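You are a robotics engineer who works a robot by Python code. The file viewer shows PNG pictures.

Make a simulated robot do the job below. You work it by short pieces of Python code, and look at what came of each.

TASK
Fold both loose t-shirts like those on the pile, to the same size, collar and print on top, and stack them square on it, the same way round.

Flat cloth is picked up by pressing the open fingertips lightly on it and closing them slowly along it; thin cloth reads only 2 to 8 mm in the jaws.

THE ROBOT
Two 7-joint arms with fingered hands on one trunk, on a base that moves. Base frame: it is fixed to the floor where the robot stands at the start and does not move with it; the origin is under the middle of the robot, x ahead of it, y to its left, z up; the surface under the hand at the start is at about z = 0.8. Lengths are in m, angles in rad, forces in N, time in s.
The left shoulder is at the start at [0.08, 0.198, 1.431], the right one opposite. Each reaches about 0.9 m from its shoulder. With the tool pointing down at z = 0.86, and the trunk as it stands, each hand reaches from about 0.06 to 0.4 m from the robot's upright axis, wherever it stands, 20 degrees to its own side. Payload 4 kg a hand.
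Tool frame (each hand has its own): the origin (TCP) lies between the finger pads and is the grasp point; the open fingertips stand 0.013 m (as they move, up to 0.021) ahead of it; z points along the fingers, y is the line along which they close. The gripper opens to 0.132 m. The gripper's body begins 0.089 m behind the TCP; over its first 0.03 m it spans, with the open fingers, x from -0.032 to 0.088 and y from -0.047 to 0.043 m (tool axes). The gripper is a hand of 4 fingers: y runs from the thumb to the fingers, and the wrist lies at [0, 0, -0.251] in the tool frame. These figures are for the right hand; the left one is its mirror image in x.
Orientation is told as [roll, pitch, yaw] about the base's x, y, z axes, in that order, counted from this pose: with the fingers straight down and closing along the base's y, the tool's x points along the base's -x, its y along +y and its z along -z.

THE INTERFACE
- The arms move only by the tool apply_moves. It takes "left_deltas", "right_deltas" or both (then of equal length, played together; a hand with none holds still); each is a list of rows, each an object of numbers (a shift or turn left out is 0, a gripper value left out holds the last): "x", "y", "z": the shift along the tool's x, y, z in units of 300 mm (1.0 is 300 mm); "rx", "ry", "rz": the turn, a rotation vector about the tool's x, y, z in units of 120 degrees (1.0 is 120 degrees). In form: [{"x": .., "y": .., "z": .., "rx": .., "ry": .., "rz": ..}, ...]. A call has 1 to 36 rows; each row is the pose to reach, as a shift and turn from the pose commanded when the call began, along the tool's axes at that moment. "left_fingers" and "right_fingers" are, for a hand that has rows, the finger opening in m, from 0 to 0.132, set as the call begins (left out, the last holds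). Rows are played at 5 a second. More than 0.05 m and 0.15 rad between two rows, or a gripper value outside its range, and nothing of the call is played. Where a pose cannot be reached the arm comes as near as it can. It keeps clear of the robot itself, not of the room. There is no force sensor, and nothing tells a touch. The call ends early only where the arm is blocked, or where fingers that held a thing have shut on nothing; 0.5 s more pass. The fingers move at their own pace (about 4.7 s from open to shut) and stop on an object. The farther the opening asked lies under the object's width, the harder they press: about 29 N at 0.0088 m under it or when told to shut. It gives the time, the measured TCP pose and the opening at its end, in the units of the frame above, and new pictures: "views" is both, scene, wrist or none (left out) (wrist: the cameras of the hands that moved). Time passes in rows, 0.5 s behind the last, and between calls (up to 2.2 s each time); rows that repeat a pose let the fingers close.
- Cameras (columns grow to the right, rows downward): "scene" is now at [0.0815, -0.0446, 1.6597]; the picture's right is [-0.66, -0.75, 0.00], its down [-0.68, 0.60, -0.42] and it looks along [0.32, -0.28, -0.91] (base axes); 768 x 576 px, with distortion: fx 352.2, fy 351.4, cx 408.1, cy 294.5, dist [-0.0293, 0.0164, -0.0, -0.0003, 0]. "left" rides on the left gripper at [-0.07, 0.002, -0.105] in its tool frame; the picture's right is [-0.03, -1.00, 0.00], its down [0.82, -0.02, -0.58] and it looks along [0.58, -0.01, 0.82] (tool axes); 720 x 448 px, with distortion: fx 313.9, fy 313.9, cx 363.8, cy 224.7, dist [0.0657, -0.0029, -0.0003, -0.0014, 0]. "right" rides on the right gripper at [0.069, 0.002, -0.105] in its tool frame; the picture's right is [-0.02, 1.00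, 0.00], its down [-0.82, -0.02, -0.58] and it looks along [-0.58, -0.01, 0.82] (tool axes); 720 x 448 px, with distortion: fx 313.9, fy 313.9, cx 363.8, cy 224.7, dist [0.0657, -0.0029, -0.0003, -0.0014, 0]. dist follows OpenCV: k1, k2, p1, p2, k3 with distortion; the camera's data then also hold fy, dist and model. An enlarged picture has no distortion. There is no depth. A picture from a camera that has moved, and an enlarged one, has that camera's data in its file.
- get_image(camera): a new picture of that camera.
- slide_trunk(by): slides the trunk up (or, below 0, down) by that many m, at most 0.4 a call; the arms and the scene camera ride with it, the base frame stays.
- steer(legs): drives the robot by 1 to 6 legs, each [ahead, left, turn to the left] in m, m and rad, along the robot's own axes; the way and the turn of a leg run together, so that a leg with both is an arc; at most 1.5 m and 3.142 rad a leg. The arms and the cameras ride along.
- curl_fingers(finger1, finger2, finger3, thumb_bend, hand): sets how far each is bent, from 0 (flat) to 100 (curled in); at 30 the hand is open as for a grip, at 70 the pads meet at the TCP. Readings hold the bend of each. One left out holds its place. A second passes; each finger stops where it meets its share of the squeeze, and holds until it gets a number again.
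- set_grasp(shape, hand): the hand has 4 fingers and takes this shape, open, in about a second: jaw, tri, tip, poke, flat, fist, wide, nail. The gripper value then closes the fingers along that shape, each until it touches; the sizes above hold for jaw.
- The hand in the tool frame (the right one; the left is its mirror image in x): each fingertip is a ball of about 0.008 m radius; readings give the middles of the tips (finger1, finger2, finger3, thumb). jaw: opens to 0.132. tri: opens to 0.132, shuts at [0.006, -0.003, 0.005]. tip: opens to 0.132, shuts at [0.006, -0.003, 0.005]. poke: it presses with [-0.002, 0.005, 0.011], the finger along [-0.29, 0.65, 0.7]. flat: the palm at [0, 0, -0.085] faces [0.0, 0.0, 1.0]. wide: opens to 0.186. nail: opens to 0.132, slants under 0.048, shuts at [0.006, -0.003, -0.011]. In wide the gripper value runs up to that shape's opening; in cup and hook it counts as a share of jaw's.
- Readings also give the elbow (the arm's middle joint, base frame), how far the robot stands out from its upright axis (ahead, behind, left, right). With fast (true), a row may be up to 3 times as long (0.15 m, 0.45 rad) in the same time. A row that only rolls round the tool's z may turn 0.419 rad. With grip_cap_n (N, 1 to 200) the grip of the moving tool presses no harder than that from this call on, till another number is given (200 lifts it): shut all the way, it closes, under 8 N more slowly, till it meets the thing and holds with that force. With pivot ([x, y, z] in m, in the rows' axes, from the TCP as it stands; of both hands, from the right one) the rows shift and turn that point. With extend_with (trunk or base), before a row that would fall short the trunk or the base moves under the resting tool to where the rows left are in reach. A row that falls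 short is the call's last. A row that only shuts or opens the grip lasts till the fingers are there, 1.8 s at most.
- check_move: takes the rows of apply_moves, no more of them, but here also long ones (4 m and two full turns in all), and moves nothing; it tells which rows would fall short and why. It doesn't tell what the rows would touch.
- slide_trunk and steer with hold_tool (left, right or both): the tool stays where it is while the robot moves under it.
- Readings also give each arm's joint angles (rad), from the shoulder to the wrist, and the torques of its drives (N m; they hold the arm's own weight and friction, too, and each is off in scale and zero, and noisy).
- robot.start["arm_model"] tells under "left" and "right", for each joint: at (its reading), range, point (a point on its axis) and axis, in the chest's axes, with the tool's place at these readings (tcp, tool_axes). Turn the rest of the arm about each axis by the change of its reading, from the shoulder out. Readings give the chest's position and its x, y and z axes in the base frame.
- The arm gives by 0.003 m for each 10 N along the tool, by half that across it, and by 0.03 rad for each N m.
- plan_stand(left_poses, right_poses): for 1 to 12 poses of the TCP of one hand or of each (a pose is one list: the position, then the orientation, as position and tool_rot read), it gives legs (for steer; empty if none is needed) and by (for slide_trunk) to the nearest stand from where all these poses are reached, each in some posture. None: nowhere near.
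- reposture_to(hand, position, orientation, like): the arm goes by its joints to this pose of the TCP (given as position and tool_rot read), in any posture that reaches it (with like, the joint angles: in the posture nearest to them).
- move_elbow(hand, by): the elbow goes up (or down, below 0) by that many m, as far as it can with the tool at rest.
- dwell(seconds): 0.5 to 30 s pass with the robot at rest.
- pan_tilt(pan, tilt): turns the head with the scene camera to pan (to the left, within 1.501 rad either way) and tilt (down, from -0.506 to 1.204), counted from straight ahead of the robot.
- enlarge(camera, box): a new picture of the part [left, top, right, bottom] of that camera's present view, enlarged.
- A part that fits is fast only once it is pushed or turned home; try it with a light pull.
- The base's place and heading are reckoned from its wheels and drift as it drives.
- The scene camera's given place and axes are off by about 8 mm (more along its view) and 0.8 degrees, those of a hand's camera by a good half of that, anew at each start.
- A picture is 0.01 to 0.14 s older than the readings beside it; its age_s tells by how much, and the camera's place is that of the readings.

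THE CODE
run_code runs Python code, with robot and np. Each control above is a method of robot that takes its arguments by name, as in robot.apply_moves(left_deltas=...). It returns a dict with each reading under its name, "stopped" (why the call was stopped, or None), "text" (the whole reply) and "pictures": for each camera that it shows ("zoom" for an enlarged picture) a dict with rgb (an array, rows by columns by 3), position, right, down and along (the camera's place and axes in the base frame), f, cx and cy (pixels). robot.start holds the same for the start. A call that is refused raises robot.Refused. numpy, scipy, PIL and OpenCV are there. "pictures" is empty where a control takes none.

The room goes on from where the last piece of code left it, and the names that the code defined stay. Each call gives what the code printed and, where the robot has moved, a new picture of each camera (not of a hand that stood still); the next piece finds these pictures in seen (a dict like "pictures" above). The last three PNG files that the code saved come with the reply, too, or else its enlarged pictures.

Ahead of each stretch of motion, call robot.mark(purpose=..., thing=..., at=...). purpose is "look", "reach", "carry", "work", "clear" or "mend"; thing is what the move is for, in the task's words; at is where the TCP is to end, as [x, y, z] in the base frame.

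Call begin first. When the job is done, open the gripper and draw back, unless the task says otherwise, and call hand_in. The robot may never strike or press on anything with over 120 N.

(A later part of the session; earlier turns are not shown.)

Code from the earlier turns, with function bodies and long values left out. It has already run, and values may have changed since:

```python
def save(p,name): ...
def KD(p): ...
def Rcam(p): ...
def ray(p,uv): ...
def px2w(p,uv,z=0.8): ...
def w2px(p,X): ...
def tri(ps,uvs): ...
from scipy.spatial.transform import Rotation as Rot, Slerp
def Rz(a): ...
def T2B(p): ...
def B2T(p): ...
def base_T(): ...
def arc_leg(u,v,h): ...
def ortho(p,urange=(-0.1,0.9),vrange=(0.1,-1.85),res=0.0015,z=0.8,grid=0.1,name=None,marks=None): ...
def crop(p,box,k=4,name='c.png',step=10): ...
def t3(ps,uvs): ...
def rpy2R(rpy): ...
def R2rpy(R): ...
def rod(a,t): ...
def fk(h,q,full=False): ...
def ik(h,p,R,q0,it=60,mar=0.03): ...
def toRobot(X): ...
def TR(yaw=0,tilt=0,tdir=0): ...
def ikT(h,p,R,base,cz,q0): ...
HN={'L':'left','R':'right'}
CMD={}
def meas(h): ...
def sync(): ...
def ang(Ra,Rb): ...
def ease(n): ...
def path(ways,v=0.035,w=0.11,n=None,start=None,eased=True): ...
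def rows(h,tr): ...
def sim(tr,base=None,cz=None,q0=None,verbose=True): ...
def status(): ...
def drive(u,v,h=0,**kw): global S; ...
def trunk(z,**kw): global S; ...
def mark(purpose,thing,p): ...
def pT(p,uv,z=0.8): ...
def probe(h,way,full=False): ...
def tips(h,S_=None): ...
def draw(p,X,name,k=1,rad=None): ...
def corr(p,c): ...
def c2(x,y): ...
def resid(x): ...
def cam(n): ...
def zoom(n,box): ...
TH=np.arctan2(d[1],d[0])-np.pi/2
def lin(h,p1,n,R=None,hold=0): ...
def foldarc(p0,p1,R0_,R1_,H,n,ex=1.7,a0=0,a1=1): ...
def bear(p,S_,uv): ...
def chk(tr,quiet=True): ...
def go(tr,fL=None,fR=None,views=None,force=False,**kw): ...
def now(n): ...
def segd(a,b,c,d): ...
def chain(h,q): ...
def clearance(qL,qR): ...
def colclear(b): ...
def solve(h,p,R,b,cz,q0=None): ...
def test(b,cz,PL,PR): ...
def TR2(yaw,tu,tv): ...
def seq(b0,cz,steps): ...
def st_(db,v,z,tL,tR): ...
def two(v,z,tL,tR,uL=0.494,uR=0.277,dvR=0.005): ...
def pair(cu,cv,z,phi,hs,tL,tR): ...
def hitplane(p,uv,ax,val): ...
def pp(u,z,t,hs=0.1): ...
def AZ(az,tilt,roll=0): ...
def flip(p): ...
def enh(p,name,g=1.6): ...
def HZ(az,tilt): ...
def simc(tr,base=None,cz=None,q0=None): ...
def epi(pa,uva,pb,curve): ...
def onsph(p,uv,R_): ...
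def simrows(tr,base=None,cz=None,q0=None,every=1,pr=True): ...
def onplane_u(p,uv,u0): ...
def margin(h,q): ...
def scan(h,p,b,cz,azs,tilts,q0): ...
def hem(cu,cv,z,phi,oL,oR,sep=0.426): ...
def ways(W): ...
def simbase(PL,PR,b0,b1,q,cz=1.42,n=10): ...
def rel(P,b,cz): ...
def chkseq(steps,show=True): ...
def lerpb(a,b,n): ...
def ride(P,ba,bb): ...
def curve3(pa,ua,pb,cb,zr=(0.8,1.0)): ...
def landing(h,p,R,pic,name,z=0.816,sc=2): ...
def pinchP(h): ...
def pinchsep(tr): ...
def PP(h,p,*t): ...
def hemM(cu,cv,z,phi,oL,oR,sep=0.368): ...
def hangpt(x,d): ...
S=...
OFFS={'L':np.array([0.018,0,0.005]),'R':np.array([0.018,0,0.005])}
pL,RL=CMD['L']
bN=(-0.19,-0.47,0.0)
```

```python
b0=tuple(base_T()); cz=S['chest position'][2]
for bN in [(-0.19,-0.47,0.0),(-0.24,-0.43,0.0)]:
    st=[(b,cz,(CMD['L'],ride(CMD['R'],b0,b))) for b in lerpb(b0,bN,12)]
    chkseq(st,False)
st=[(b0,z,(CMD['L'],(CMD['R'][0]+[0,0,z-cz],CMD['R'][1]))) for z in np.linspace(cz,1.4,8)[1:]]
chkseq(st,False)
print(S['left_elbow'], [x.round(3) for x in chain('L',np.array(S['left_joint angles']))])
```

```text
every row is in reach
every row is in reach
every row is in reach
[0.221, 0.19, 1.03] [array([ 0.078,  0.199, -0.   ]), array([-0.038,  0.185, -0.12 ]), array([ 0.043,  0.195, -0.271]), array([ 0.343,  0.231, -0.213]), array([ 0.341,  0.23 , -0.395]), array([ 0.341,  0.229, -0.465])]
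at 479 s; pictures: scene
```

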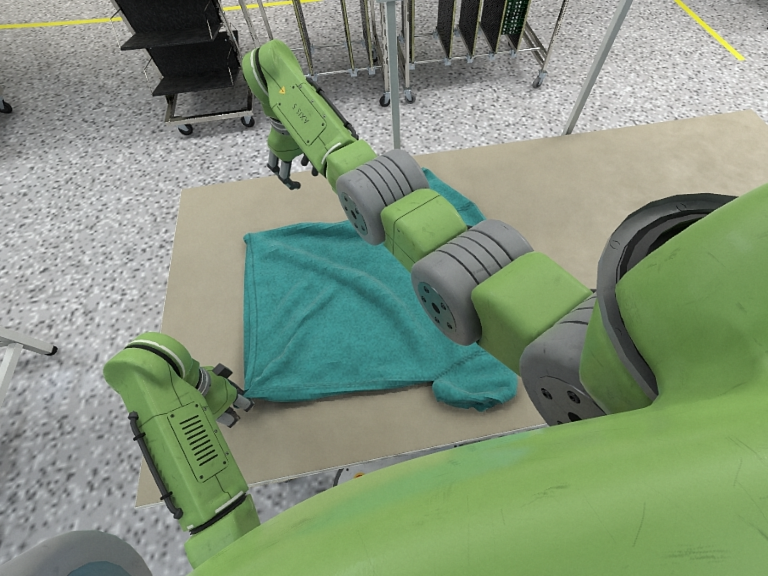

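```python
b0=tuple(base_T()); cz=S['chest position'][2]
def pivot_base(P,h):
    d=np.array(P[:2])-b0[:2]; v=Rz(h-b0[2])[:2,:2]@d; return (P[0]-v[0],P[1]-v[1],h)
for h in (0.0,-0.08,-0.15):
    bN=pivot_base(pinchP('L'),h); print('==',np.round(bN,3),'leg dist',np.hypot(bN[0]-0.05,bN[1]+0.06).round(3))
    Lr=ride(CMD['L'],b0,bN)
    st=[(bN,cz,(Lr,([0.33,-0.62,0.96],TR(0.8,0.15,0)))),(bN,cz,(Lr,([0.19,-0.65,0.93],TR(1.05,0.1,0)))),(bN,cz,(Lr,([0.10,-0.675,0.895],TR(1.2)))),(bN,cz,(Lr,([0.08,-0.655,0.8135],TR(1.2)))),
        (bN,cz,(([0.17,-0.168,0.85],TR(1.9)),([0.11,-0.655,0.92],TR(1.3,0.0,0)))),(bN,cz,(([0.235,-0.168,0.875],TR(1.6)),([0.24,-0.655,0.965],TR(1.57,0.15,0)))),(bN,cz,(([0.32,-0.168,0.825],TR(1.2)),([0.40,-0.655,0.825],TR(1.9,0.0,0))))]
    chkseq(st,h==-0.08)
```

```text
== [-0.184 -0.395  0.   ] leg dist 0.408
right hand would fall short: row 2, 3, 4, 5, 6 (row 2: the arm would meet the robot's body; short by 0.012 m and 0.017 rad; another posture of the arm reaches the last pose; with extend_with the robot looks for a place from which the rows are in reach)
== [-0.2   -0.366 -0.08 ] leg dist 0.395
right hand would fall short: row 3, 5, 6 (row 3: the arm would meet the robot's body; short by 0.058 m and 0.105 rad; another posture of the arm reaches the last pose; with extend_with the robot looks for a place from which the rows are in reach)
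1 [-0.2  -0.37 -0.08] v -0.16 z 0.83 e 0.000 0.000 clr 0.271 mar 0.39 0.33 Rwrist [ 0.51 -0.21 -0.09] [ 0.1 -0.8  1.1  1.6  2.2  2.4 -0.6] [ 0.  -0.1  1.2  1.   2.2  2.5 -0.4]
2 [-0.2  -0.37 -0.08] v -0.16 z 0.83 e 0.000 0.000 clr 0.241 mar 0.39 0.23 Rwrist [ 0.39 -0.25 -0.12] [ 0.1 -0.8  1.1  1.6  2.2  2.4 -0.6] [ 0.2 -0.7  1.4  1.3  2.1  2.6 -0.8]
3 [-0.2  -0.37 -0.08] v -0.16 z 0.83 e 0.000 0.000 clr 0.215 mar 0.39 0.14 Rwrist [ 0.32 -0.28 -0.15] [ 0.1 -0.8  1.1  1.6  2.2  2.4 -0.6] [ 0.3 -1.   1.5  1.5  2.2  2.5 -1. ]
4 [-0.2  -0.37 -0.08] v -0.16 z 0.83 e 0.000 0.000 clr 0.222 mar 0.39 0.22 Rwrist [ 0.3  -0.27 -0.24] [ 0.1 -0.8  1.1  1.6  2.2  2.4 -0.6] [ 0.3 -0.9  1.1  1.6  2.4  2.2 -0.8]
5 [-0.2  -0.37 -0.08] v -0.17 z 0.85 e 0.000 0.000 clr 0.229 mar 0.39 0.13 Rwrist [ 0.33 -0.26 -0.13] [ 0.1 -0.8  1.1  1.5  2.2  2.5 -0.6] [ 0.3 -1.   1.5  1.5  2.1  2.6 -1.1]
6 [-0.2  -0.37 -0.08] v -0.17 z 0.88 e 0.000 0.000 clr 0.251 mar 0.36 0.12 Rwrist [ 0.42 -0.26 -0.09] [ 0.1 -0.6  1.3  1.2  2.2  2.5 -1. ] [ 0.2 -0.6  1.5  1.1  2.2  2.5 -1.2]
7 [-0.2  -0.37 -0.08] v -0.17 z 0.82 e 0.000 0.000 clr 0.275 mar 0.51 0.35 Rwrist [ 0.62 -0.24 -0.22] [ 0.1 -0.2  1.   0.9  2.3  2.2 -1.2] [ 0.1  0.5  0.6  0.5  2.5  1.9 -1.1]
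== [-0.212 -0.34  -0.15 ] leg dist 0.383
right hand would fall short: row 5 (row 5: the arm would meet the robot's body; short by 0.024 m and 0.017 rad; another posture of the arm reaches the last pose; with extend_with the robot looks for a place from which the rows are in reach)
at 482 s; pictures: scene
```

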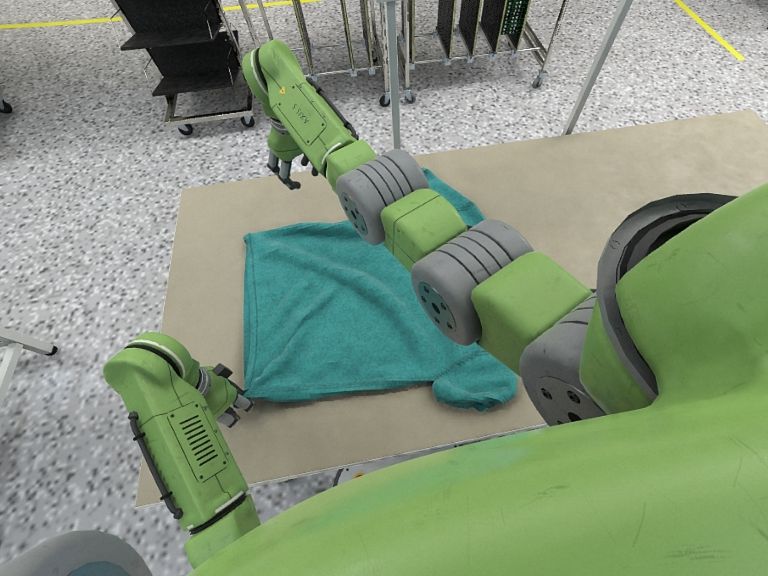

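```python
r=robot.move_elbow(hand='left',by=-0.045); S=dict(r); print(S['left_joint angles'],S['left_elbow'],S.get('cut short'),r['stopped'])
r=trunk(1.385,hold_tool='left'); status(); print(S.get('cut short'))
```

```text
[0.119, -0.773, 1.059, 1.592, 2.225, 2.414, -0.552] [0.221, 0.19, 1.03] None None
t 487.8 base [-0.122 -0.473  0.243] chest 1.3721 stopped None
L [ 0.156  -0.1678  0.8345] err [0. 0. 0.] 0.000 w 0.0 tipz [0.006, 0.0051, 0.0063, 0.0061] q [0.117, -0.71, 0.909, 1.487, 2.431, 2.094, -0.346]
R [ 0.6164 -0.3494  1.0468] err [0. 0. 0.] 0.000 w 0.035 tipz [0.0053, 0.0065, 0.0051, 0.0052] q [-0.201, 1.026, 0.291, 0.421, 2.566, 1.834, 0.834]
None
at 488 s; pictures: scene, right
```

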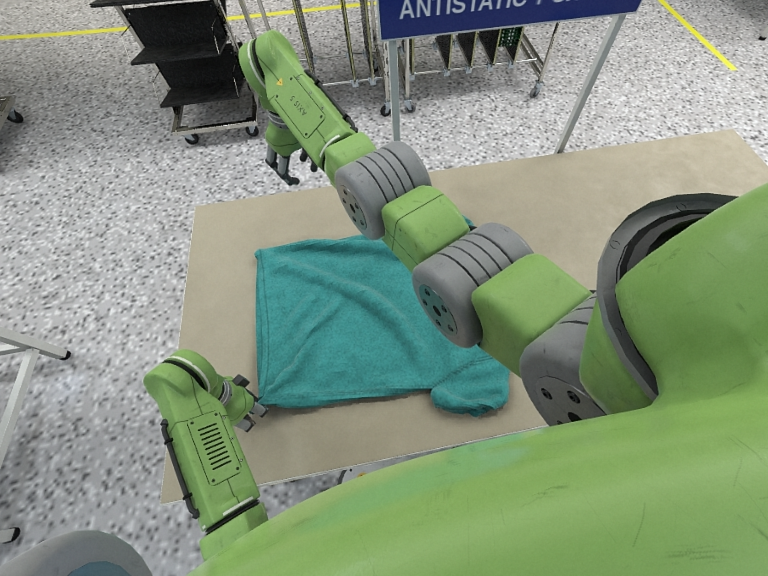

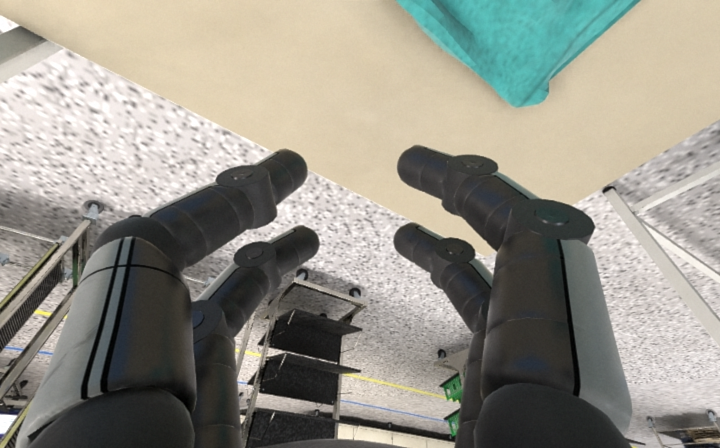

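```python
b0=tuple(base_T()); cz=S['chest position'][2]
for h in (0.0,-0.08,-0.15):
    bN=pivot_base(pinchP('L'),h); print('==',np.round(bN,3),'leg dist',np.hypot(bN[0]-0.05,bN[1]+0.06).round(3))
    Lr=ride(CMD['L'],b0,bN)
    st=[(bN,cz,(Lr,([0.33,-0.62,0.97],TR(0.8,0.1,0)))),(bN,cz,(Lr,([0.19,-0.65,0.93],TR(1.05,0.0,0)))),(bN,cz,(Lr,([0.10,-0.675,0.895],TR(1.2)))),(bN,cz,(Lr,([0.08,-0.655,0.8135],TR(1.2)))),
        (bN,cz,(([0.16,-0.168,0.84],TR(1.9)),([0.09,-0.655,0.87],TR(1.25,0.0,0)))),
        (bN,cz,(([0.17,-0.168,0.85],TR(1.9)),([0.12,-0.655,0.91],TR(1.3,0.0,0)))),(bN,cz,(([0.235,-0.168,0.875],TR(1.6)),([0.24,-0.655,0.955],TR(1.57,0.0,0)))),(bN,cz,(([0.32,-0.168,0.825],TR(1.2)),([0.40,-0.655,0.825],TR(1.9,0.05,0))))]
    chkseq(st,h==-0.15)
```

```text
== [-0.184 -0.395  0.   ] leg dist 0.408
right hand would fall short: row 4 (row 4: the arm would meet the robot's body; short by 0.008 m and 0.0 rad; another posture of the arm reaches the last pose; with extend_with the robot looks for a place from which the rows are in reach)
== [-0.2   -0.366 -0.08 ] leg dist 0.395
every row is in reach
== [-0.212 -0.34  -0.15 ] leg dist 0.383
every row is in reach
1 [-0.21 -0.34 -0.15] v -0.16 z 0.83 e 0.000 0.000 clr 0.273 mar 0.43 0.49 Rwrist [ 0.55 -0.2  -0.15] [ 0.1 -0.7  0.9  1.5  2.4  2.1 -0.3] [ 0.   0.   1.1  0.8  2.4  2.2 -0.2]
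2 [-0.21 -0.34 -0.15] v -0.16 z 0.83 e 0.000 0.000 clr 0.252 mar 0.43 0.29 Rwrist [ 0.44 -0.25 -0.19] [ 0.1 -0.7  0.9  1.5  2.4  2.1 -0.3] [ 0.1 -0.5  1.4  1.   2.3  2.3 -0.6]
3 [-0.21 -0.34 -0.15] v -0.16 z 0.83 e 0.000 0.000 clr 0.225 mar 0.43 0.27 Rwrist [ 0.36 -0.28 -0.23] [ 0.1 -0.7  0.9  1.5  2.4  2.1 -0.3] [ 0.3 -0.9  1.4  1.2  2.4  2.1 -0.8]
4 [-0.21 -0.34 -0.15] v -0.16 z 0.83 e 0.000 0.000 clr 0.230 mar 0.43 0.32 Rwrist [ 0.34 -0.27 -0.31] [ 0.1 -0.7  0.9  1.5  2.4  2.1 -0.3] [ 0.3 -0.8  1.1  1.2  2.5  1.9 -0.6]
5 [-0.21 -0.34 -0.15] v -0.17 z 0.84 e 0.000 0.000 clr 0.232 mar 0.43 0.27 Rwrist [ 0.35 -0.27 -0.25] [ 0.1 -0.7  0.9  1.5  2.4  2.1 -0.3] [ 0.3 -0.9  1.3  1.3  2.4  2.1 -0.8]
6 [-0.21 -0.34 -0.15] v -0.17 z 0.85 e 0.000 0.000 clr 0.238 mar 0.45 0.26 Rwrist [ 0.38 -0.26 -0.21] [ 0.1 -0.7  0.9  1.5  2.4  2.1 -0.4] [ 0.2 -0.8  1.4  1.2  2.4  2.2 -0.9]
7 [-0.21 -0.34 -0.15] v -0.17 z 0.88 e 0.000 0.000 clr 0.261 mar 0.52 0.26 Rwrist [ 0.49 -0.24 -0.17] [ 0.1 -0.5  1.   1.2  2.3  2.2 -0.7] [ 0.1 -0.3  1.4  0.7  2.3  2.3 -1.1]
8 [-0.21 -0.34 -0.15] v -0.17 z 0.82 e 0.000 0.000 clr 0.275 mar 0.36 0.13 Rwrist [ 0.64 -0.22 -0.3 ] [ 0.1 -0.1  0.8  0.9  2.5  2.  -1. ] [ 0.   0.8  0.2  0.3  2.7  1.5 -1. ]
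at 491 s; pictures: scene
```

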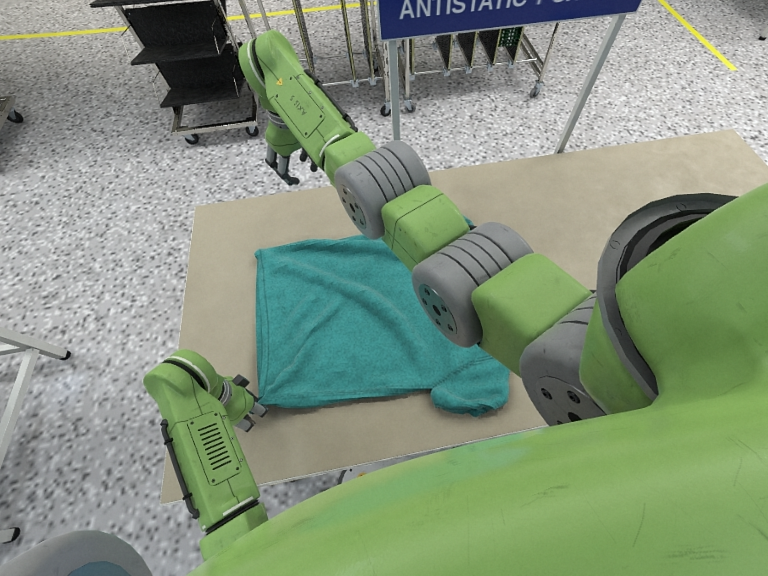

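```python
bN=pivot_base(pinchP('L'),-0.13); p_before=pinchP('L')
mark('reach','teal t-shirt: the near sleeve, for the first side fold',[0.08,-0.65,0.8135])
r=drive(*bN); status(); print(pinchP('L')-p_before)
t=path({'R':[([0.33,-0.62,0.98],TR(0.8,0.1,0)),([0.19,-0.65,0.935],TR(1.05)),([0.10,-0.675,0.895],TR(1.2))]},v=0.044,w=0.13)
r=go(t,fR=0.04)
r=robot.pan_tilt(pan=0.0,tilt=1.1); S=dict(r); status()
```

```text
t 493.9 base [-0.205 -0.347 -0.122] chest 1.3681 stopped None
L [ 0.1604 -0.1607  0.8351] err [0. 0. 0.] 0.000 w 0.0 tipz [0.006, 0.0051, 0.0063, 0.0061] q [0.119, -0.7, 0.892, 1.517, 2.414, 2.124, -0.363]
R [ 0.5247 -0.4965  1.0479] err [0. 0. 0.] 0.000 w 0.035 tipz [0.0053, 0.0065, 0.0051, 0.0052] q [-0.202, 1.03, 0.318, 0.387, 2.569, 1.827, 0.836]
[-0.0012  0.0037  0.0006]
STOPPED stopped in row 13 (right hand): the arm was blocked; the commanded pose is now the measured one
Traceback (most recent call last):
  File "code186", line 5, in <module>
    r=go(t,fR=0.04)
  File "code37", line 14, in go
    if r['stopped']: raise RuntimeError('stopped')
                     ^^^^^^^^^^^^^^^^^^^^^^^^^^^^^
RuntimeError: stopped
at 498 s; pictures: scene, right, left
```

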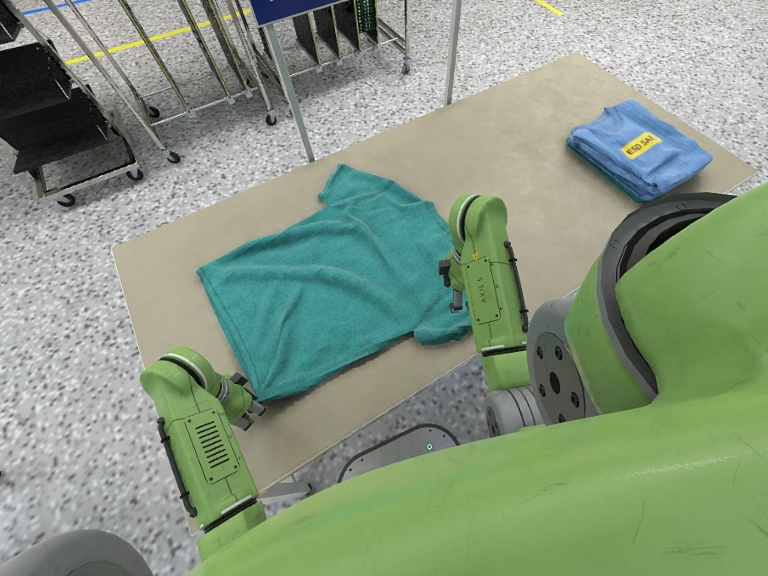

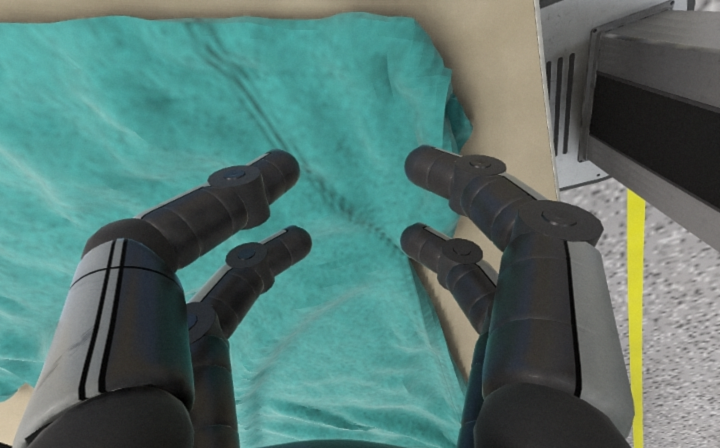

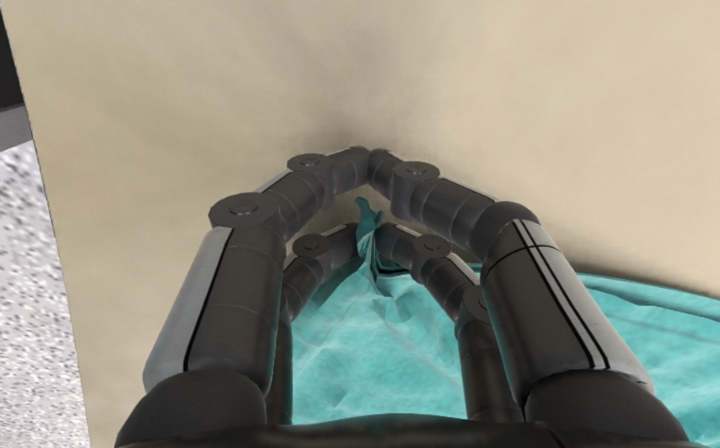

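```python
status(); print(S['text'][:2200]); print([x.round(3) for x in chain('R',np.array(S['right_joint angles']))]); print([(i,p.round(3)) for i,(p,R) in enumerate(t['R'])][9:])
```

```text
t 498.2 base [-0.205 -0.347 -0.122] chest 1.3645 stopped stopped in row 13 (right hand): the arm was blocked; the commanded pose is now the measured one
L [ 0.1605 -0.1622  0.8354] err [0. 0. 0.] 0.000 w 0.0 tipz [0.006, 0.0051, 0.0063, 0.0061] q [0.119, -0.73, 0.955, 1.473, 2.419, 2.115, -0.356]
R [ 0.1269 -0.6695  0.9075] err [0. 0. 0.] 0.000 w 0.041 tipz [0.0048, 0.0054, 0.0053, 0.0056] q [0.278, -0.749, 1.244, 1.351, 2.293, 2.32, -0.846]
time: 498.2
left_position: [0.5286, 0.1838, 0.8354]
left_tool_rot: [0.011, -0.002, 1.541]
left_gripper_width: 0.0
left_shape: jaw
left_bend: [70.0, 69.0, 70.0, 70.0]
left_fingertips: [[-0.0176, 0.0076, 0.006], [0.0183, 0.0093, 0.0051], [0.0182, -0.0072, 0.0063], [-0.0178, -0.0008, 0.0061]]
left_joint angles: [0.119, -0.73, 0.955, 1.473, 2.419, 2.115, -0.356]
left_joint torques: [0.03, 3.08, 9.88, 9.25, -0.12, -0.13, 0.1]
left_elbow: [0.248, 0.303, 1.084]
right_position: [0.3031, -0.2718, 0.9075]
right_tool_rot: [-0.012, -0.005, 0.77]
right_gripper_width: 0.041
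right_shape: jaw
right_bend: [58.0, 58.0, 58.0, 57.0]
right_fingertips: [[0.0175, 0.0276, 0.0048], [-0.0189, 0.0283, 0.0054], [-0.018, -0.0281, 0.0053], [0.0177, -0.0275, 0.0056]]
right_joint angles: [0.278, -0.749, 1.244, 1.351, 2.293, 2.32, -0.846]
right_joint torques: [-1.71, 4.98, 8.76, 6.56, -0.03, -0.06, 0.15]
right_elbow: [0.087, -0.054, 1.111]
right joints allow a turn about the tool's z of: [4.189, 0.0]
trunk travel left (down, up): [-0.774, 0.066]
robot x, y, heading: [0.1203, 0.1534, -0.516]
stands out: [0.44, 0.28, 0.32, 0.37]
chest position: [0.1175, 0.1549, 1.3645]
chest axes: [[0.8697, -0.4935, -0.0006], [0.4935, 0.8697, 0.0001], [0.0005, -0.0004, 1.0]]
head pan, tilt: [-0.452, 1.1]
stopped in row 13 (right hand): the arm was blocked; the commanded pose is now the measured one
[array([ 0.078, -0.196,  0.   ]), array([-0.032, -0.165, -0.123]), array([ 0.075, -0.195, -0.253]), array([ 0.367, -0.279, -0.204]), array([ 0.37 , -0.278, -0.386]), array([ 0.371, -0.278, -0.456])]
[(9, array([ 0.18 , -0.653,  0.931])), (10, array([ 0.147, -0.661,  0.917])), (11, array([ 0.12 , -0.669,  0.905])), (12, array([ 0.1  , -0.675,  0.895]))]
at 498 s; pictures: none, as the robot has not moved
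```

```python
def ik3(h,p,R,j3,q0,base=None,cz=None):
    base=base_T() if base is None else base; cz=S['chest position'][2] if cz is None else cz
    pc=(np.array(p)-[base[0],base[1],cz])@Rz(base[2]); Rc=Rz(base[2]).T@R; q=np.array(q0,float); q[2]=j3; hn=HN[h]
    for k in range(200):
        pp,RR,pts,axs=fk(hn,q,True); e=np.r_[pc-pp,0.3*Rot.from_matrix(Rc@RR.T).as_rotvec()]
        if np.linalg.norm(e)<2e-4: break
        J=np.r_[np.cross(axs,pp-pts).T,0.3*axs.T]; J[:,2]=0
        dq=J.T@np.linalg.solve(J@J.T+1e-5*np.eye(6),e); q+=dq*min(1,0.15/np.abs(dq).max())
    return q,np.linalg.norm(e)
qR=np.array(S['right_joint angles'])
for p,R in [([0.10,-0.675,0.885],TR(1.2)),([0.08,-0.655,0.8135],TR(1.2)),([0.12,-0.655,0.91],TR(1.3)),([0.24,-0.655,0.955],TR(1.57)),([0.4,-0.655,0.825],TR(1.9))]:
    for j3 in (0.9,0.6,0.3,0.0):
        q,e=ik3('R',p,R,j3,qR); c=chain('R',q); print(p,j3,round(e,4),q.round(2),'J3',c[1].round(3),'el',c[2].round(3))
```

```text
[0.1, -0.675, 0.885] 0.9 0.0002 [ 0.34 -0.64  0.9   1.62  2.23  2.41 -1.  ] J3 [-0.016 -0.163 -0.135] el [ 0.058 -0.189 -0.287]
[0.1, -0.675, 0.885] 0.6 0.0 [ 0.34 -0.46  0.6   1.82  2.1   2.57 -1.13] J3 [ 0.007 -0.171 -0.15 ] el [ 0.063 -0.191 -0.311]
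[0.1, -0.675, 0.885] 0.3 0.0 [ 0.34 -0.29  0.3   2.01  1.98  2.72 -1.25] J3 [ 0.033 -0.18  -0.16 ] el [ 0.068 -0.193 -0.328]
[0.1, -0.675, 0.885] 0.0 0.0 [ 0.34 -0.13  0.    2.18  1.88  2.82 -1.35] J3 [ 0.058 -0.189 -0.166] el [ 0.071 -0.194 -0.337]
[0.08, -0.655, 0.8135] 0.9 0.0 [ 0.3  -0.75  0.9   1.48  2.48  2.   -0.71] J3 [-0.031 -0.162 -0.123] el [ 0.027 -0.181 -0.283]
[0.08, -0.655, 0.8135] 0.6 0.0 [ 0.3  -0.58  0.6   1.69  2.41  2.12 -0.78] J3 [-0.01  -0.169 -0.14 ] el [ 0.027 -0.18  -0.307]
[0.08, -0.655, 0.8135] 0.3 0.0 [ 0.3  -0.42  0.3   1.89  2.36  2.21 -0.83] J3 [ 0.013 -0.176 -0.153] el [ 0.028 -0.181 -0.324]
[0.08, -0.655, 0.8135] 0.0 0.0001 [ 0.3  -0.26  0.    2.06  2.33  2.26 -0.86] J3 [ 0.037 -0.183 -0.162] el [ 0.029 -0.181 -0.333]
[0.12, -0.655, 0.91] 0.9 0.0 [ 0.24 -0.58  0.9   1.65  2.09  2.59 -1.15] J3 [-0.011 -0.174 -0.14 ] el [ 0.074 -0.195 -0.288]
[0.12, -0.655, 0.91] 0.6 0.0 [ 0.24 -0.4   0.6   1.85  1.89  2.82 -1.35] J3 [ 0.014 -0.18  -0.154] el [ 0.081 -0.197 -0.312]
[0.12, -0.655, 0.91] 0.3 0.0052 [ 0.24 -0.23  0.3   2.03  1.66  3.06 -1.58] J3 [ 0.041 -0.187 -0.163] el [ 0.087 -0.198 -0.328]
[0.12, -0.655, 0.91] 0.0 0.0174 [ 0.24 -0.07  0.    2.2   1.62  3.09 -1.62] J3 [ 0.067 -0.193 -0.167] el [ 0.09  -0.199 -0.337]
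[0.24, -0.655, 0.955] 0.9 0.0 [ 0.14 -0.15  0.9   1.28  1.92  2.78 -1.48] J3 [ 0.053 -0.193 -0.166] el [ 0.193 -0.212 -0.263]
[0.24, -0.655, 0.955] 0.6 0.009 [ 0.14  0.    0.6   1.51  1.63  3.08 -1.77] J3 [ 0.078 -0.196 -0.167] el [ 0.202 -0.213 -0.285]
[0.24, -0.655, 0.955] 0.3 0.0286 [ 0.14  0.15  0.3   1.71  1.67  3.05 -1.73] J3 [ 0.103 -0.2   -0.165] el [ 0.208 -0.214 -0.3  ]
[0.24, -0.655, 0.955] 0.0 0.0 [ 3.28 -2.08  0.    1.89 -0.05  0.23 -0.32] J3 [ 0.223 -0.216  0.083] el [ 0.385 -0.238  0.134]
[0.4, -0.655, 0.825] 0.9 0.0311 [ 0.06  0.6   0.9  -0.36  2.79  1.31 -0.87] J3 [ 0.172 -0.202 -0.138] el [ 0.342 -0.213 -0.114]
[0.4, -0.655, 0.825] 0.6 0.0117 [ 0.06  0.66  0.6  -0.03  2.73  1.45 -0.93] J3 [ 0.181 -0.203 -0.132] el [ 0.352 -0.213 -0.148]
[0.4, -0.655, 0.825] 0.3 0.0 [ 0.06  0.72  0.3   0.32  2.67  1.6  -0.99] J3 [ 0.188 -0.203 -0.126] el [ 0.35  -0.213 -0.183]
[0.4, -0.655, 0.825] 0.0 0.0 [ 3.21 -1.4   0.    0.64 -0.23  0.89 -0.75] J3 [ 0.243 -0.206 -0.028] el [ 0.402 -0.217 -0.092]
at 498 s; pictures: none, as the robot has not moved
```

```python
ph=np.array([0.098,-0.675,0.885]); q,e=ik3('R',ph,TR(1.2),0.45,qR); print(q.round(2),e)
b=base_T(); cz=S['chest position'][2]
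for s in np.linspace(0,1,6): print((Rz(b[2])@fk('right',qR+(q-qR)*s)[0]+[b[0],b[1],cz]).round(3))
mark('reach','teal t-shirt: the near sleeve, for the first side fold',[0.08,-0.65,0.8135])
r=robot.reposture_to(hand='right',position=[float(x) for x in np.ravel(T2B(ph))],orientation=[0.0,0.0,float(1.2+TH)],like=[float(x) for x in q]); S=dict(r); sync()
r=robot.pan_tilt(pan=-0.1,tilt=1.05); S=dict(r); status()
```

```text
[ 0.34 -0.38  0.45  1.92  2.04  2.65 -1.19] 1.9280918910742794e-06
[ 0.129 -0.669  0.909]
[ 0.122 -0.671  0.901]
[ 0.115 -0.673  0.894]
[ 0.109 -0.674  0.889]
[ 0.103 -0.675  0.886]
[ 0.098 -0.675  0.885]
t 501.3 base [-0.205 -0.347 -0.122] chest 1.3642 stopped None
L [ 0.1608 -0.1622  0.8352] err [0.1 0.  0. ] 0.002 w 0.0 tipz [0.006, 0.0051, 0.0063, 0.0061] q [0.119, -0.73, 0.956, 1.473, 2.419, 2.115, -0.356]
R [ 0.1269 -0.671   0.9065] err [0. 0. 0.] 0.000 w 0.041 tipz [0.0048, 0.0054, 0.0053, 0.0056] q [0.283, -0.749, 1.241, 1.353, 2.299, 2.313, -0.855]
at 502 s; pictures: scene
```

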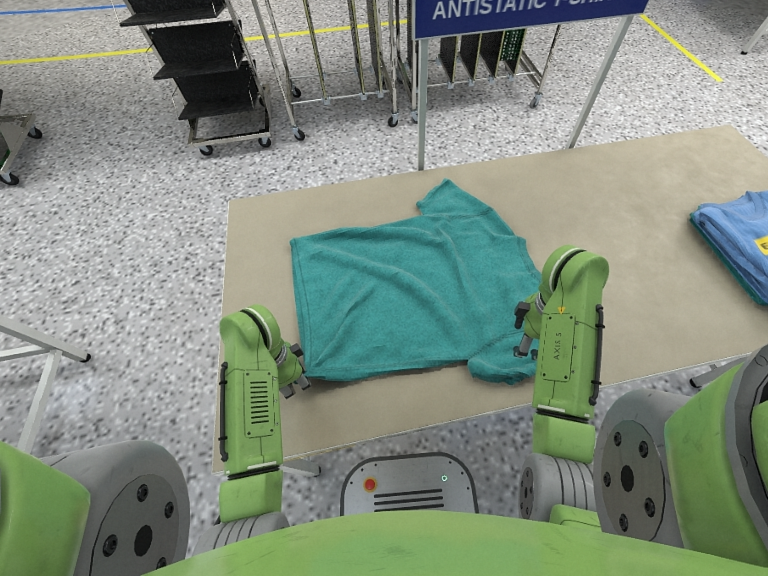

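```python
print(S['right_joint torques'],S['right_joint angles']); print([l for l in S['text'].split('\n') if 'allow' in l or 'stop' in l])
pR,RR=CMD['R']
for d in ([0.04,0,0],[0.04,0.03,0],[0,0.04,0],[-0.03,0,-0.02],[-0.045,0.015,-0.09],[0,0,-0.04],[0,0,0.04]):
    r=robot.check_move(right_deltas=rows('R',lin('R',pR+d,4))); print(d,r['text'].split('\n')[0][:200])
zs=zoom('scene',[270,160,580,400]); im=ortho(zs,(-0.02,0.8),(-0.08,-1.0),0.001,0.805,0.05,'/tmp/o1.png')
```

```text
[-0.01, 5.2, 8.5, 6.57, 0.01, -0.08, 0.14] [0.283, -0.749, 1.241, 1.353, 2.299, 2.313, -0.855]
[]
[0.04, 0, 0] every row is in reach
[0.04, 0.03, 0] every row is in reach
[0, 0.04, 0] every row is in reach
[-0.03, 0, -0.02] every row is in reach
[-0.045, 0.015, -0.09] every row is in reach
[0, 0, -0.04] every row is in reach
[0, 0, 0.04] every row is in reach
at 505 s; pictures: scene, o1.png
```

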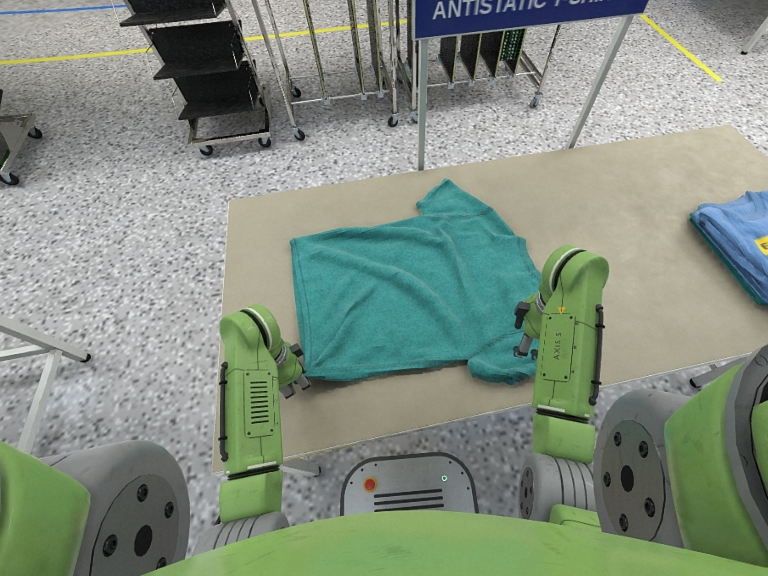

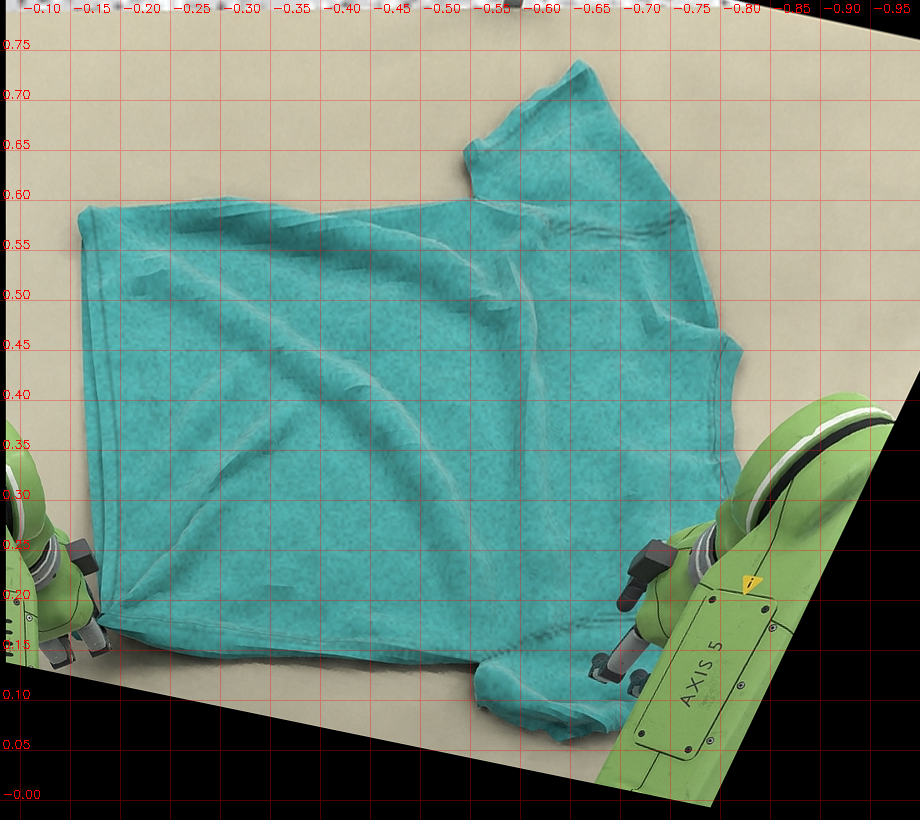

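```python
r=robot.move_elbow(hand='right',by=-0.06); S=dict(r); sync(); status()
print([l for l in S['text'].split('\n') if not l.startswith(('left_','right_f','right_b','right_s','chest','robot','stands'))])
```

```text
t 508.3 base [-0.205 -0.347 -0.122] chest 1.3642 stopped None
L [ 0.1608 -0.1622  0.8352] err [0. 0. 0.] 0.000 w 0.0 tipz [0.006, 0.0051, 0.0063, 0.0061] q [0.119, -0.73, 0.956, 1.473, 2.419, 2.115, -0.356]
R [ 0.127  -0.671   0.9065] err [0. 0. 0.] 0.000 w 0.041 tipz [0.0048, 0.0054, 0.0053, 0.0056] q [0.283, -0.749, 1.241, 1.353, 2.299, 2.313, -0.855]
['time: 508.3', 'right_position: [0.3026, -0.2732, 0.9065]', 'right_tool_rot: [-0.014, -0.005, 0.778]', 'right_gripper_width: 0.041', 'right_joint angles: [0.283, -0.749, 1.241, 1.353, 2.299, 2.313, -0.855]', 'right_joint torques: [0.08, 5.25, 8.42, 6.45, 0.0, -0.09, 0.15]', 'right_elbow: [0.087, -0.054, 1.11]', 'trunk travel left (down, up): [-0.774, 0.066]', 'head pan, tilt: [-0.099, 1.052]']
at 509 s; pictures: scene
```

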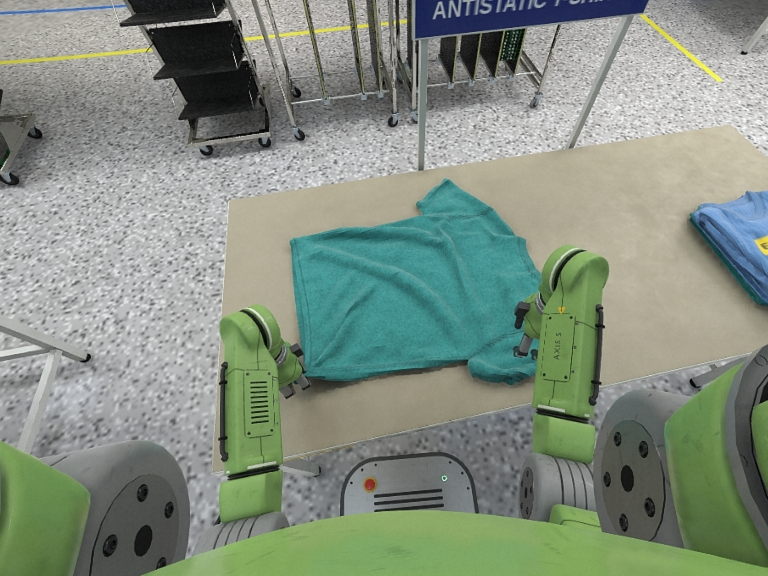

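```python
p_before=pinchP('L')
r=robot.steer(legs=[[-0.07,0.0,0.0]],hold_tool='left'); S=dict(r); sync(); status(); print(S.get('cut short'),pinchP('L')-p_before)
```

```text
t 513.4 base [-0.28  -0.337 -0.12 ] chest 1.3642 stopped None
L [ 0.1606 -0.1623  0.8345] err [0. 0. 0.] 0.000 w 0.0 tipz [0.006, 0.0051, 0.0063, 0.0061] q [0.093, -0.466, 0.922, 1.258, 2.409, 2.135, -0.342]
R [ 0.0571 -0.6622  0.9063] err [0. 0. 0.] 0.000 w 0.041 tipz [0.0048, 0.0054, 0.0053, 0.0056] q [0.283, -0.702, 1.157, 1.419, 2.26, 2.368, -0.892]
None [-0.0002 -0.0001 -0.0007]
at 514 s; pictures: scene, right
```

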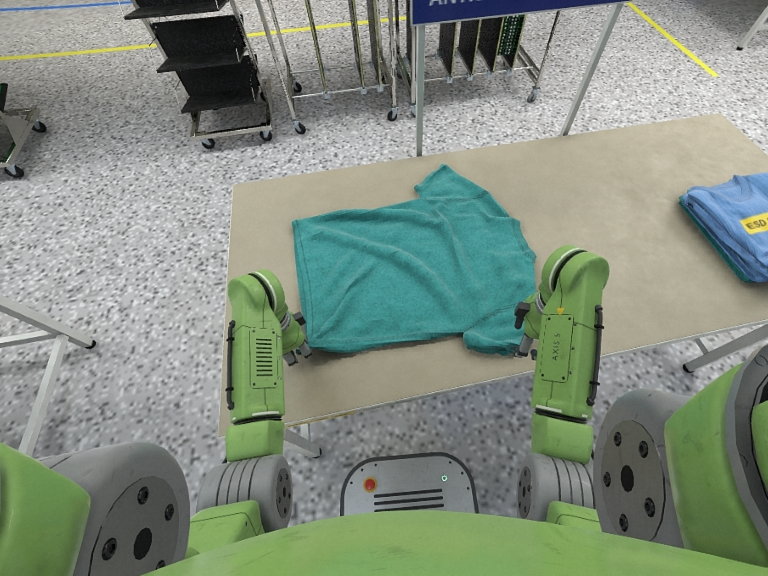

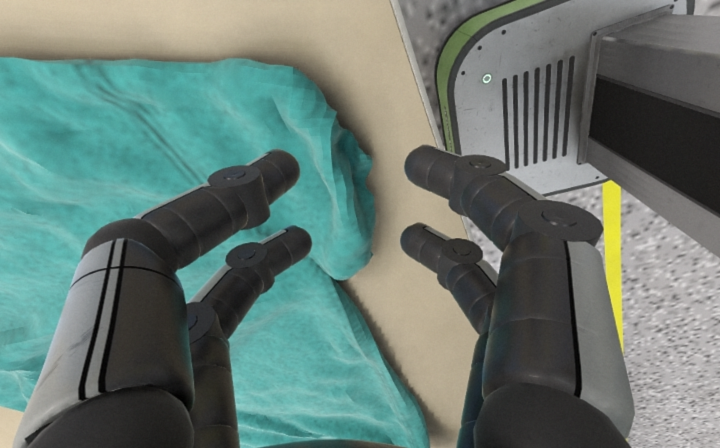

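```python
zr=zoom('right',[220,30,470,300]); enh(zr,'/tmp/z2.png')
zs=zoom('scene',[275,145,565,375]); im=ortho(zs,(-0.02,0.8),(-0.08,-1.0),0.001,0.805,0.05,'/tmp/o1.png')
pr=now('right')
for uv in [(295,66),(320,92),(338,118),(355,140),(370,165),(374,200),(372,240),(360,275),(340,278)]: print(uv,[np.ravel(pT(pr,uv,z))[:2].round(3).tolist() for z in (0.803,0.815,0.83)])
RpR=TR(1.85); PpR=np.array([0.088,-0.664,0.8135]); landing('R',PpR,RpR,zr,'/tmp/r.png',z=0.808,sc=1);
```

```text
(295, 66) [[0.077, -0.712], [0.074, -0.713], [0.07, -0.714]]
(320, 92) [[0.07, -0.693], [0.067, -0.695], [0.064, -0.698]]
(338, 118) [[0.067, -0.675], [0.064, -0.678], [0.061, -0.681]]
(355, 140) [[0.063, -0.657], [0.061, -0.661], [0.058, -0.665]]
(370, 165) [[0.061, -0.635], [0.059, -0.641], [0.056, -0.647]]
(374, 200) [[0.07, -0.607], [0.067, -0.614], [0.064, -0.622]]
(372, 240) [[0.087, -0.571], [0.083, -0.58], [0.079, -0.591]]
(360, 275) [[0.114, -0.537], [0.109, -0.548], [0.102, -0.561]]
(340, 278) [[0.133, -0.541], [0.126, -0.552], [0.119, -0.565]]
at 517 s; pictures: z2.png, o1.png, r.png
```

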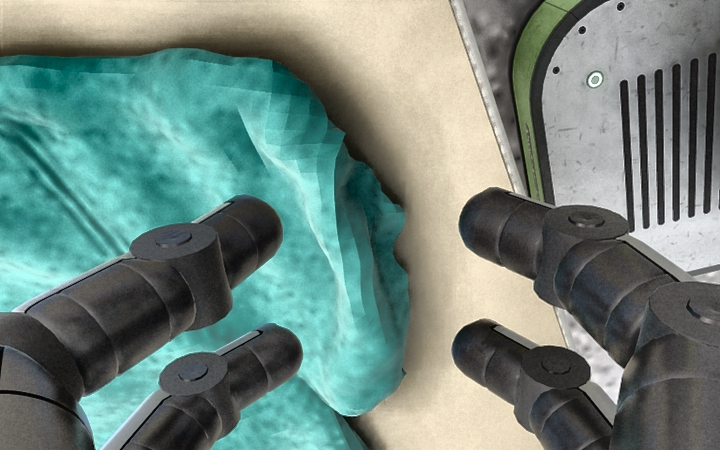

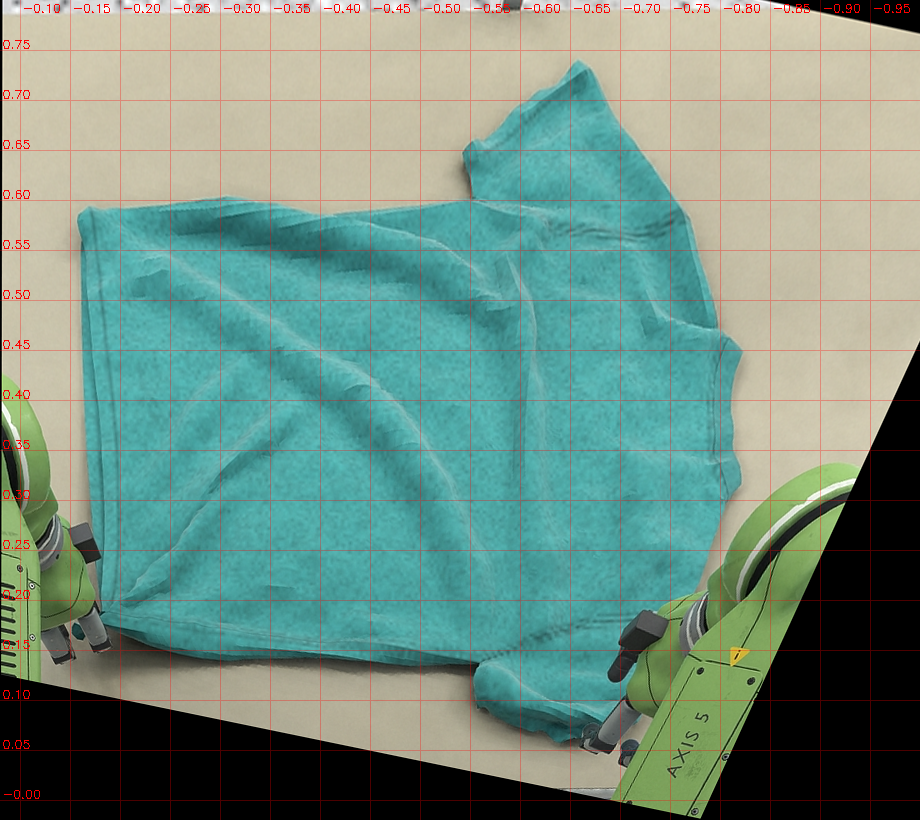

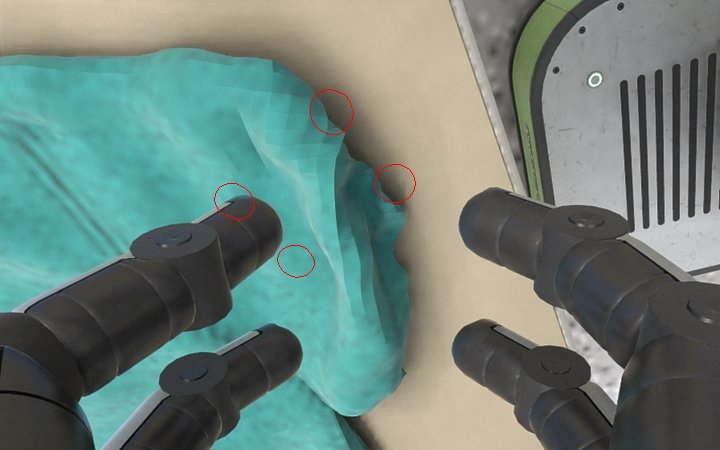

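```python
RpR=TR(1.68); PpR=np.array([0.079,-0.674,0.8135])
t=path({'R':[(PpR+[-0.002,0.002,0.055],TR(1.55)),(PpR+[0,0,0.028],RpR),(PpR,RpR)]},v=0.016,w=0.08)
q=np.array(S['right_joint angles'])
for P in t['R']: q,e=ikT('right',*P,base_T(),S['chest position'][2],q); print(chain('R',q)[1].round(3),end=' ')
mark('reach','teal t-shirt: the near sleeve, for the first side fold',PpR)
r=go(t,fR=0.036); status()
nR=-RpR[:,1]
r=go({'R':lin('R',PpR+0.011*nR,7,hold=1)},fR=0); status()
enh(zoom('right',[250,70,470,290]),'/tmp/z2.png')
```

```text
[-0.021 -0.167 -0.132] [-0.019 -0.167 -0.134] [-0.015 -0.169 -0.137] [-0.012 -0.17  -0.139] [-0.008 -0.17  -0.141] [-0.005 -0.171 -0.144] [-0.002 -0.172 -0.145] [ 0.001 -0.173 -0.147] [ 0.003 -0.173 -0.148] t 519.6 base [-0.28  -0.337 -0.12 ] chest 1.3643 stopped None
L [ 0.1599 -0.1618  0.8347] err [-0.7  0.5  0.2] 0.002 w 0.0 tipz [0.006, 0.0051, 0.0063, 0.0061] q [0.093, -0.468, 0.92, 1.258, 2.409, 2.133, -0.342]
R [ 0.0796 -0.6736  0.8163] err [0.6 0.4 2.8] 0.006 w 0.0348 tipz [0.0046, 0.0055, 0.0047, 0.0049] q [0.288, -0.508, 0.939, 1.218, 2.477, 2.016, -1.192]
t 522.0 base [-0.28  -0.337 -0.12 ] chest 1.3642 stopped None
L [ 0.1603 -0.162   0.8346] err [-0.3  0.3  0.1] 0.000 w 0.0 tipz [0.006, 0.0051, 0.0063, 0.0061] q [0.093, -0.468, 0.922, 1.258, 2.409, 2.135, -0.344]
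R [ 0.0914 -0.673   0.8165] err [ 1.4 -0.2  3. ] 0.009 w 0.0 tipz [0.0051, 0.006, 0.0039, 0.0062] q [0.272, -0.468, 0.929, 1.19, 2.475, 2.018, -1.178]
at 522 s; pictures: scene, right, z2.png
```

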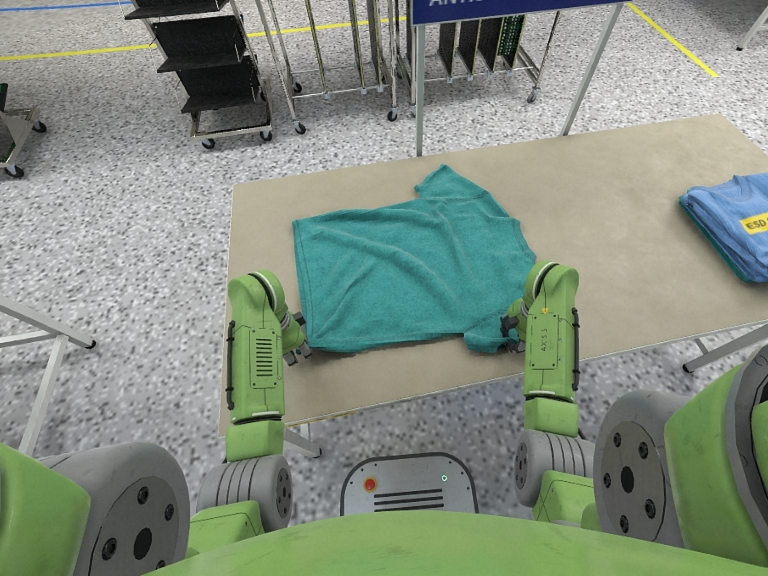

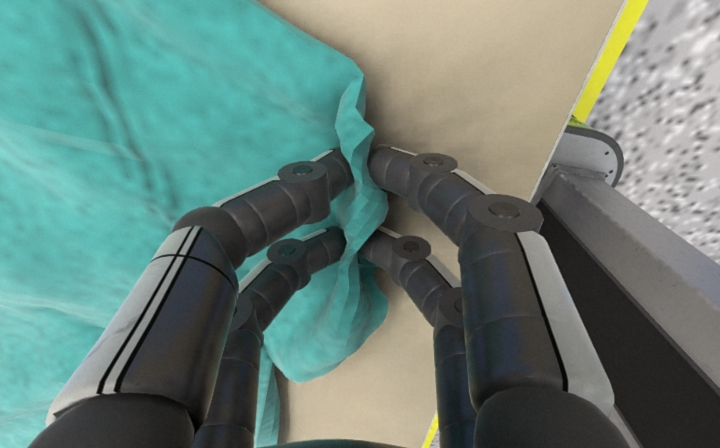

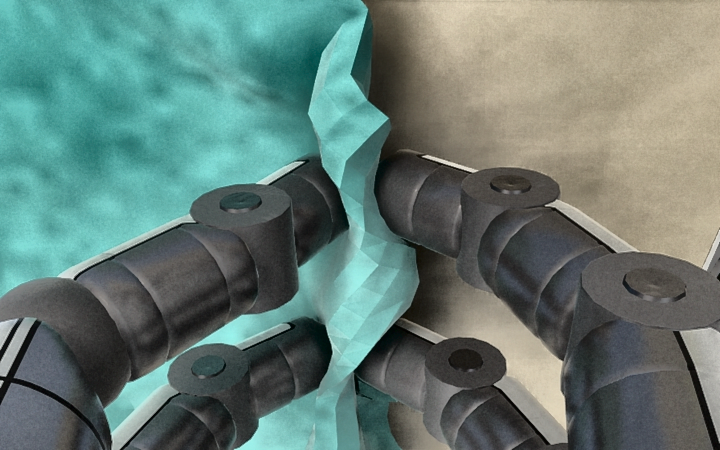

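```python
pL=pinchP('L'); RL=CMD['L'][1]; pR,RR=CMD['R']; print(pL,pR)
n=20
aL=foldarc(pL,[0.295,pL[1],0.822],RL,TR(1.25),0.045,n); aL=[(p-R@OFFS['L'],R) for p,R in aL]
aR=foldarc(pR,[0.357,pR[1],0.833],RR,TR(1.48,0.3,-0.15),0.118,n)
tr={'L':aL,'R':aR}; simc(tr)
mark('work','teal t-shirt: fold the near side over',aR[-1][0])
r=go(tr); status()
zs=zoom('scene',[275,145,565,375]); im=ortho(zs,(-0.02,0.8),(-0.08,-1.0),0.001,0.81,0.05,'/tmp/o1.png')
```

```text
[ 0.167  -0.1791  0.8295] [ 0.0899 -0.6728  0.8135]
n 20 err L 0.000 R 0.000 dq 0.06 0.09 clear 0.249 maxsep 0.516 [ 0.09  0.15  0.7   0.72  2.52  1.91 -0.91] [ 0.11  0.45  0.38  0.68  2.76  1.44 -0.56]
t 527.6 base [-0.28  -0.337 -0.12 ] chest 1.3642 stopped None
L [ 0.3004 -0.1621  0.8273] err [-0.3 -0.   0.3] 0.007 w 0.0 tipz [0.006, 0.0051, 0.0063, 0.0061] q [0.103, 0.112, 0.717, 0.763, 2.519, 1.932, -0.922]
R [ 0.3569 -0.6726  0.8333] err [-0.1  0.2  0.3] 0.005 w 0.0 tipz [0.0051, 0.0058, 0.0039, 0.0062] q [0.106, 0.414, 0.403, 0.721, 2.744, 1.47, -0.569]
at 528 s; pictures: scene, right, left, o1.png
```

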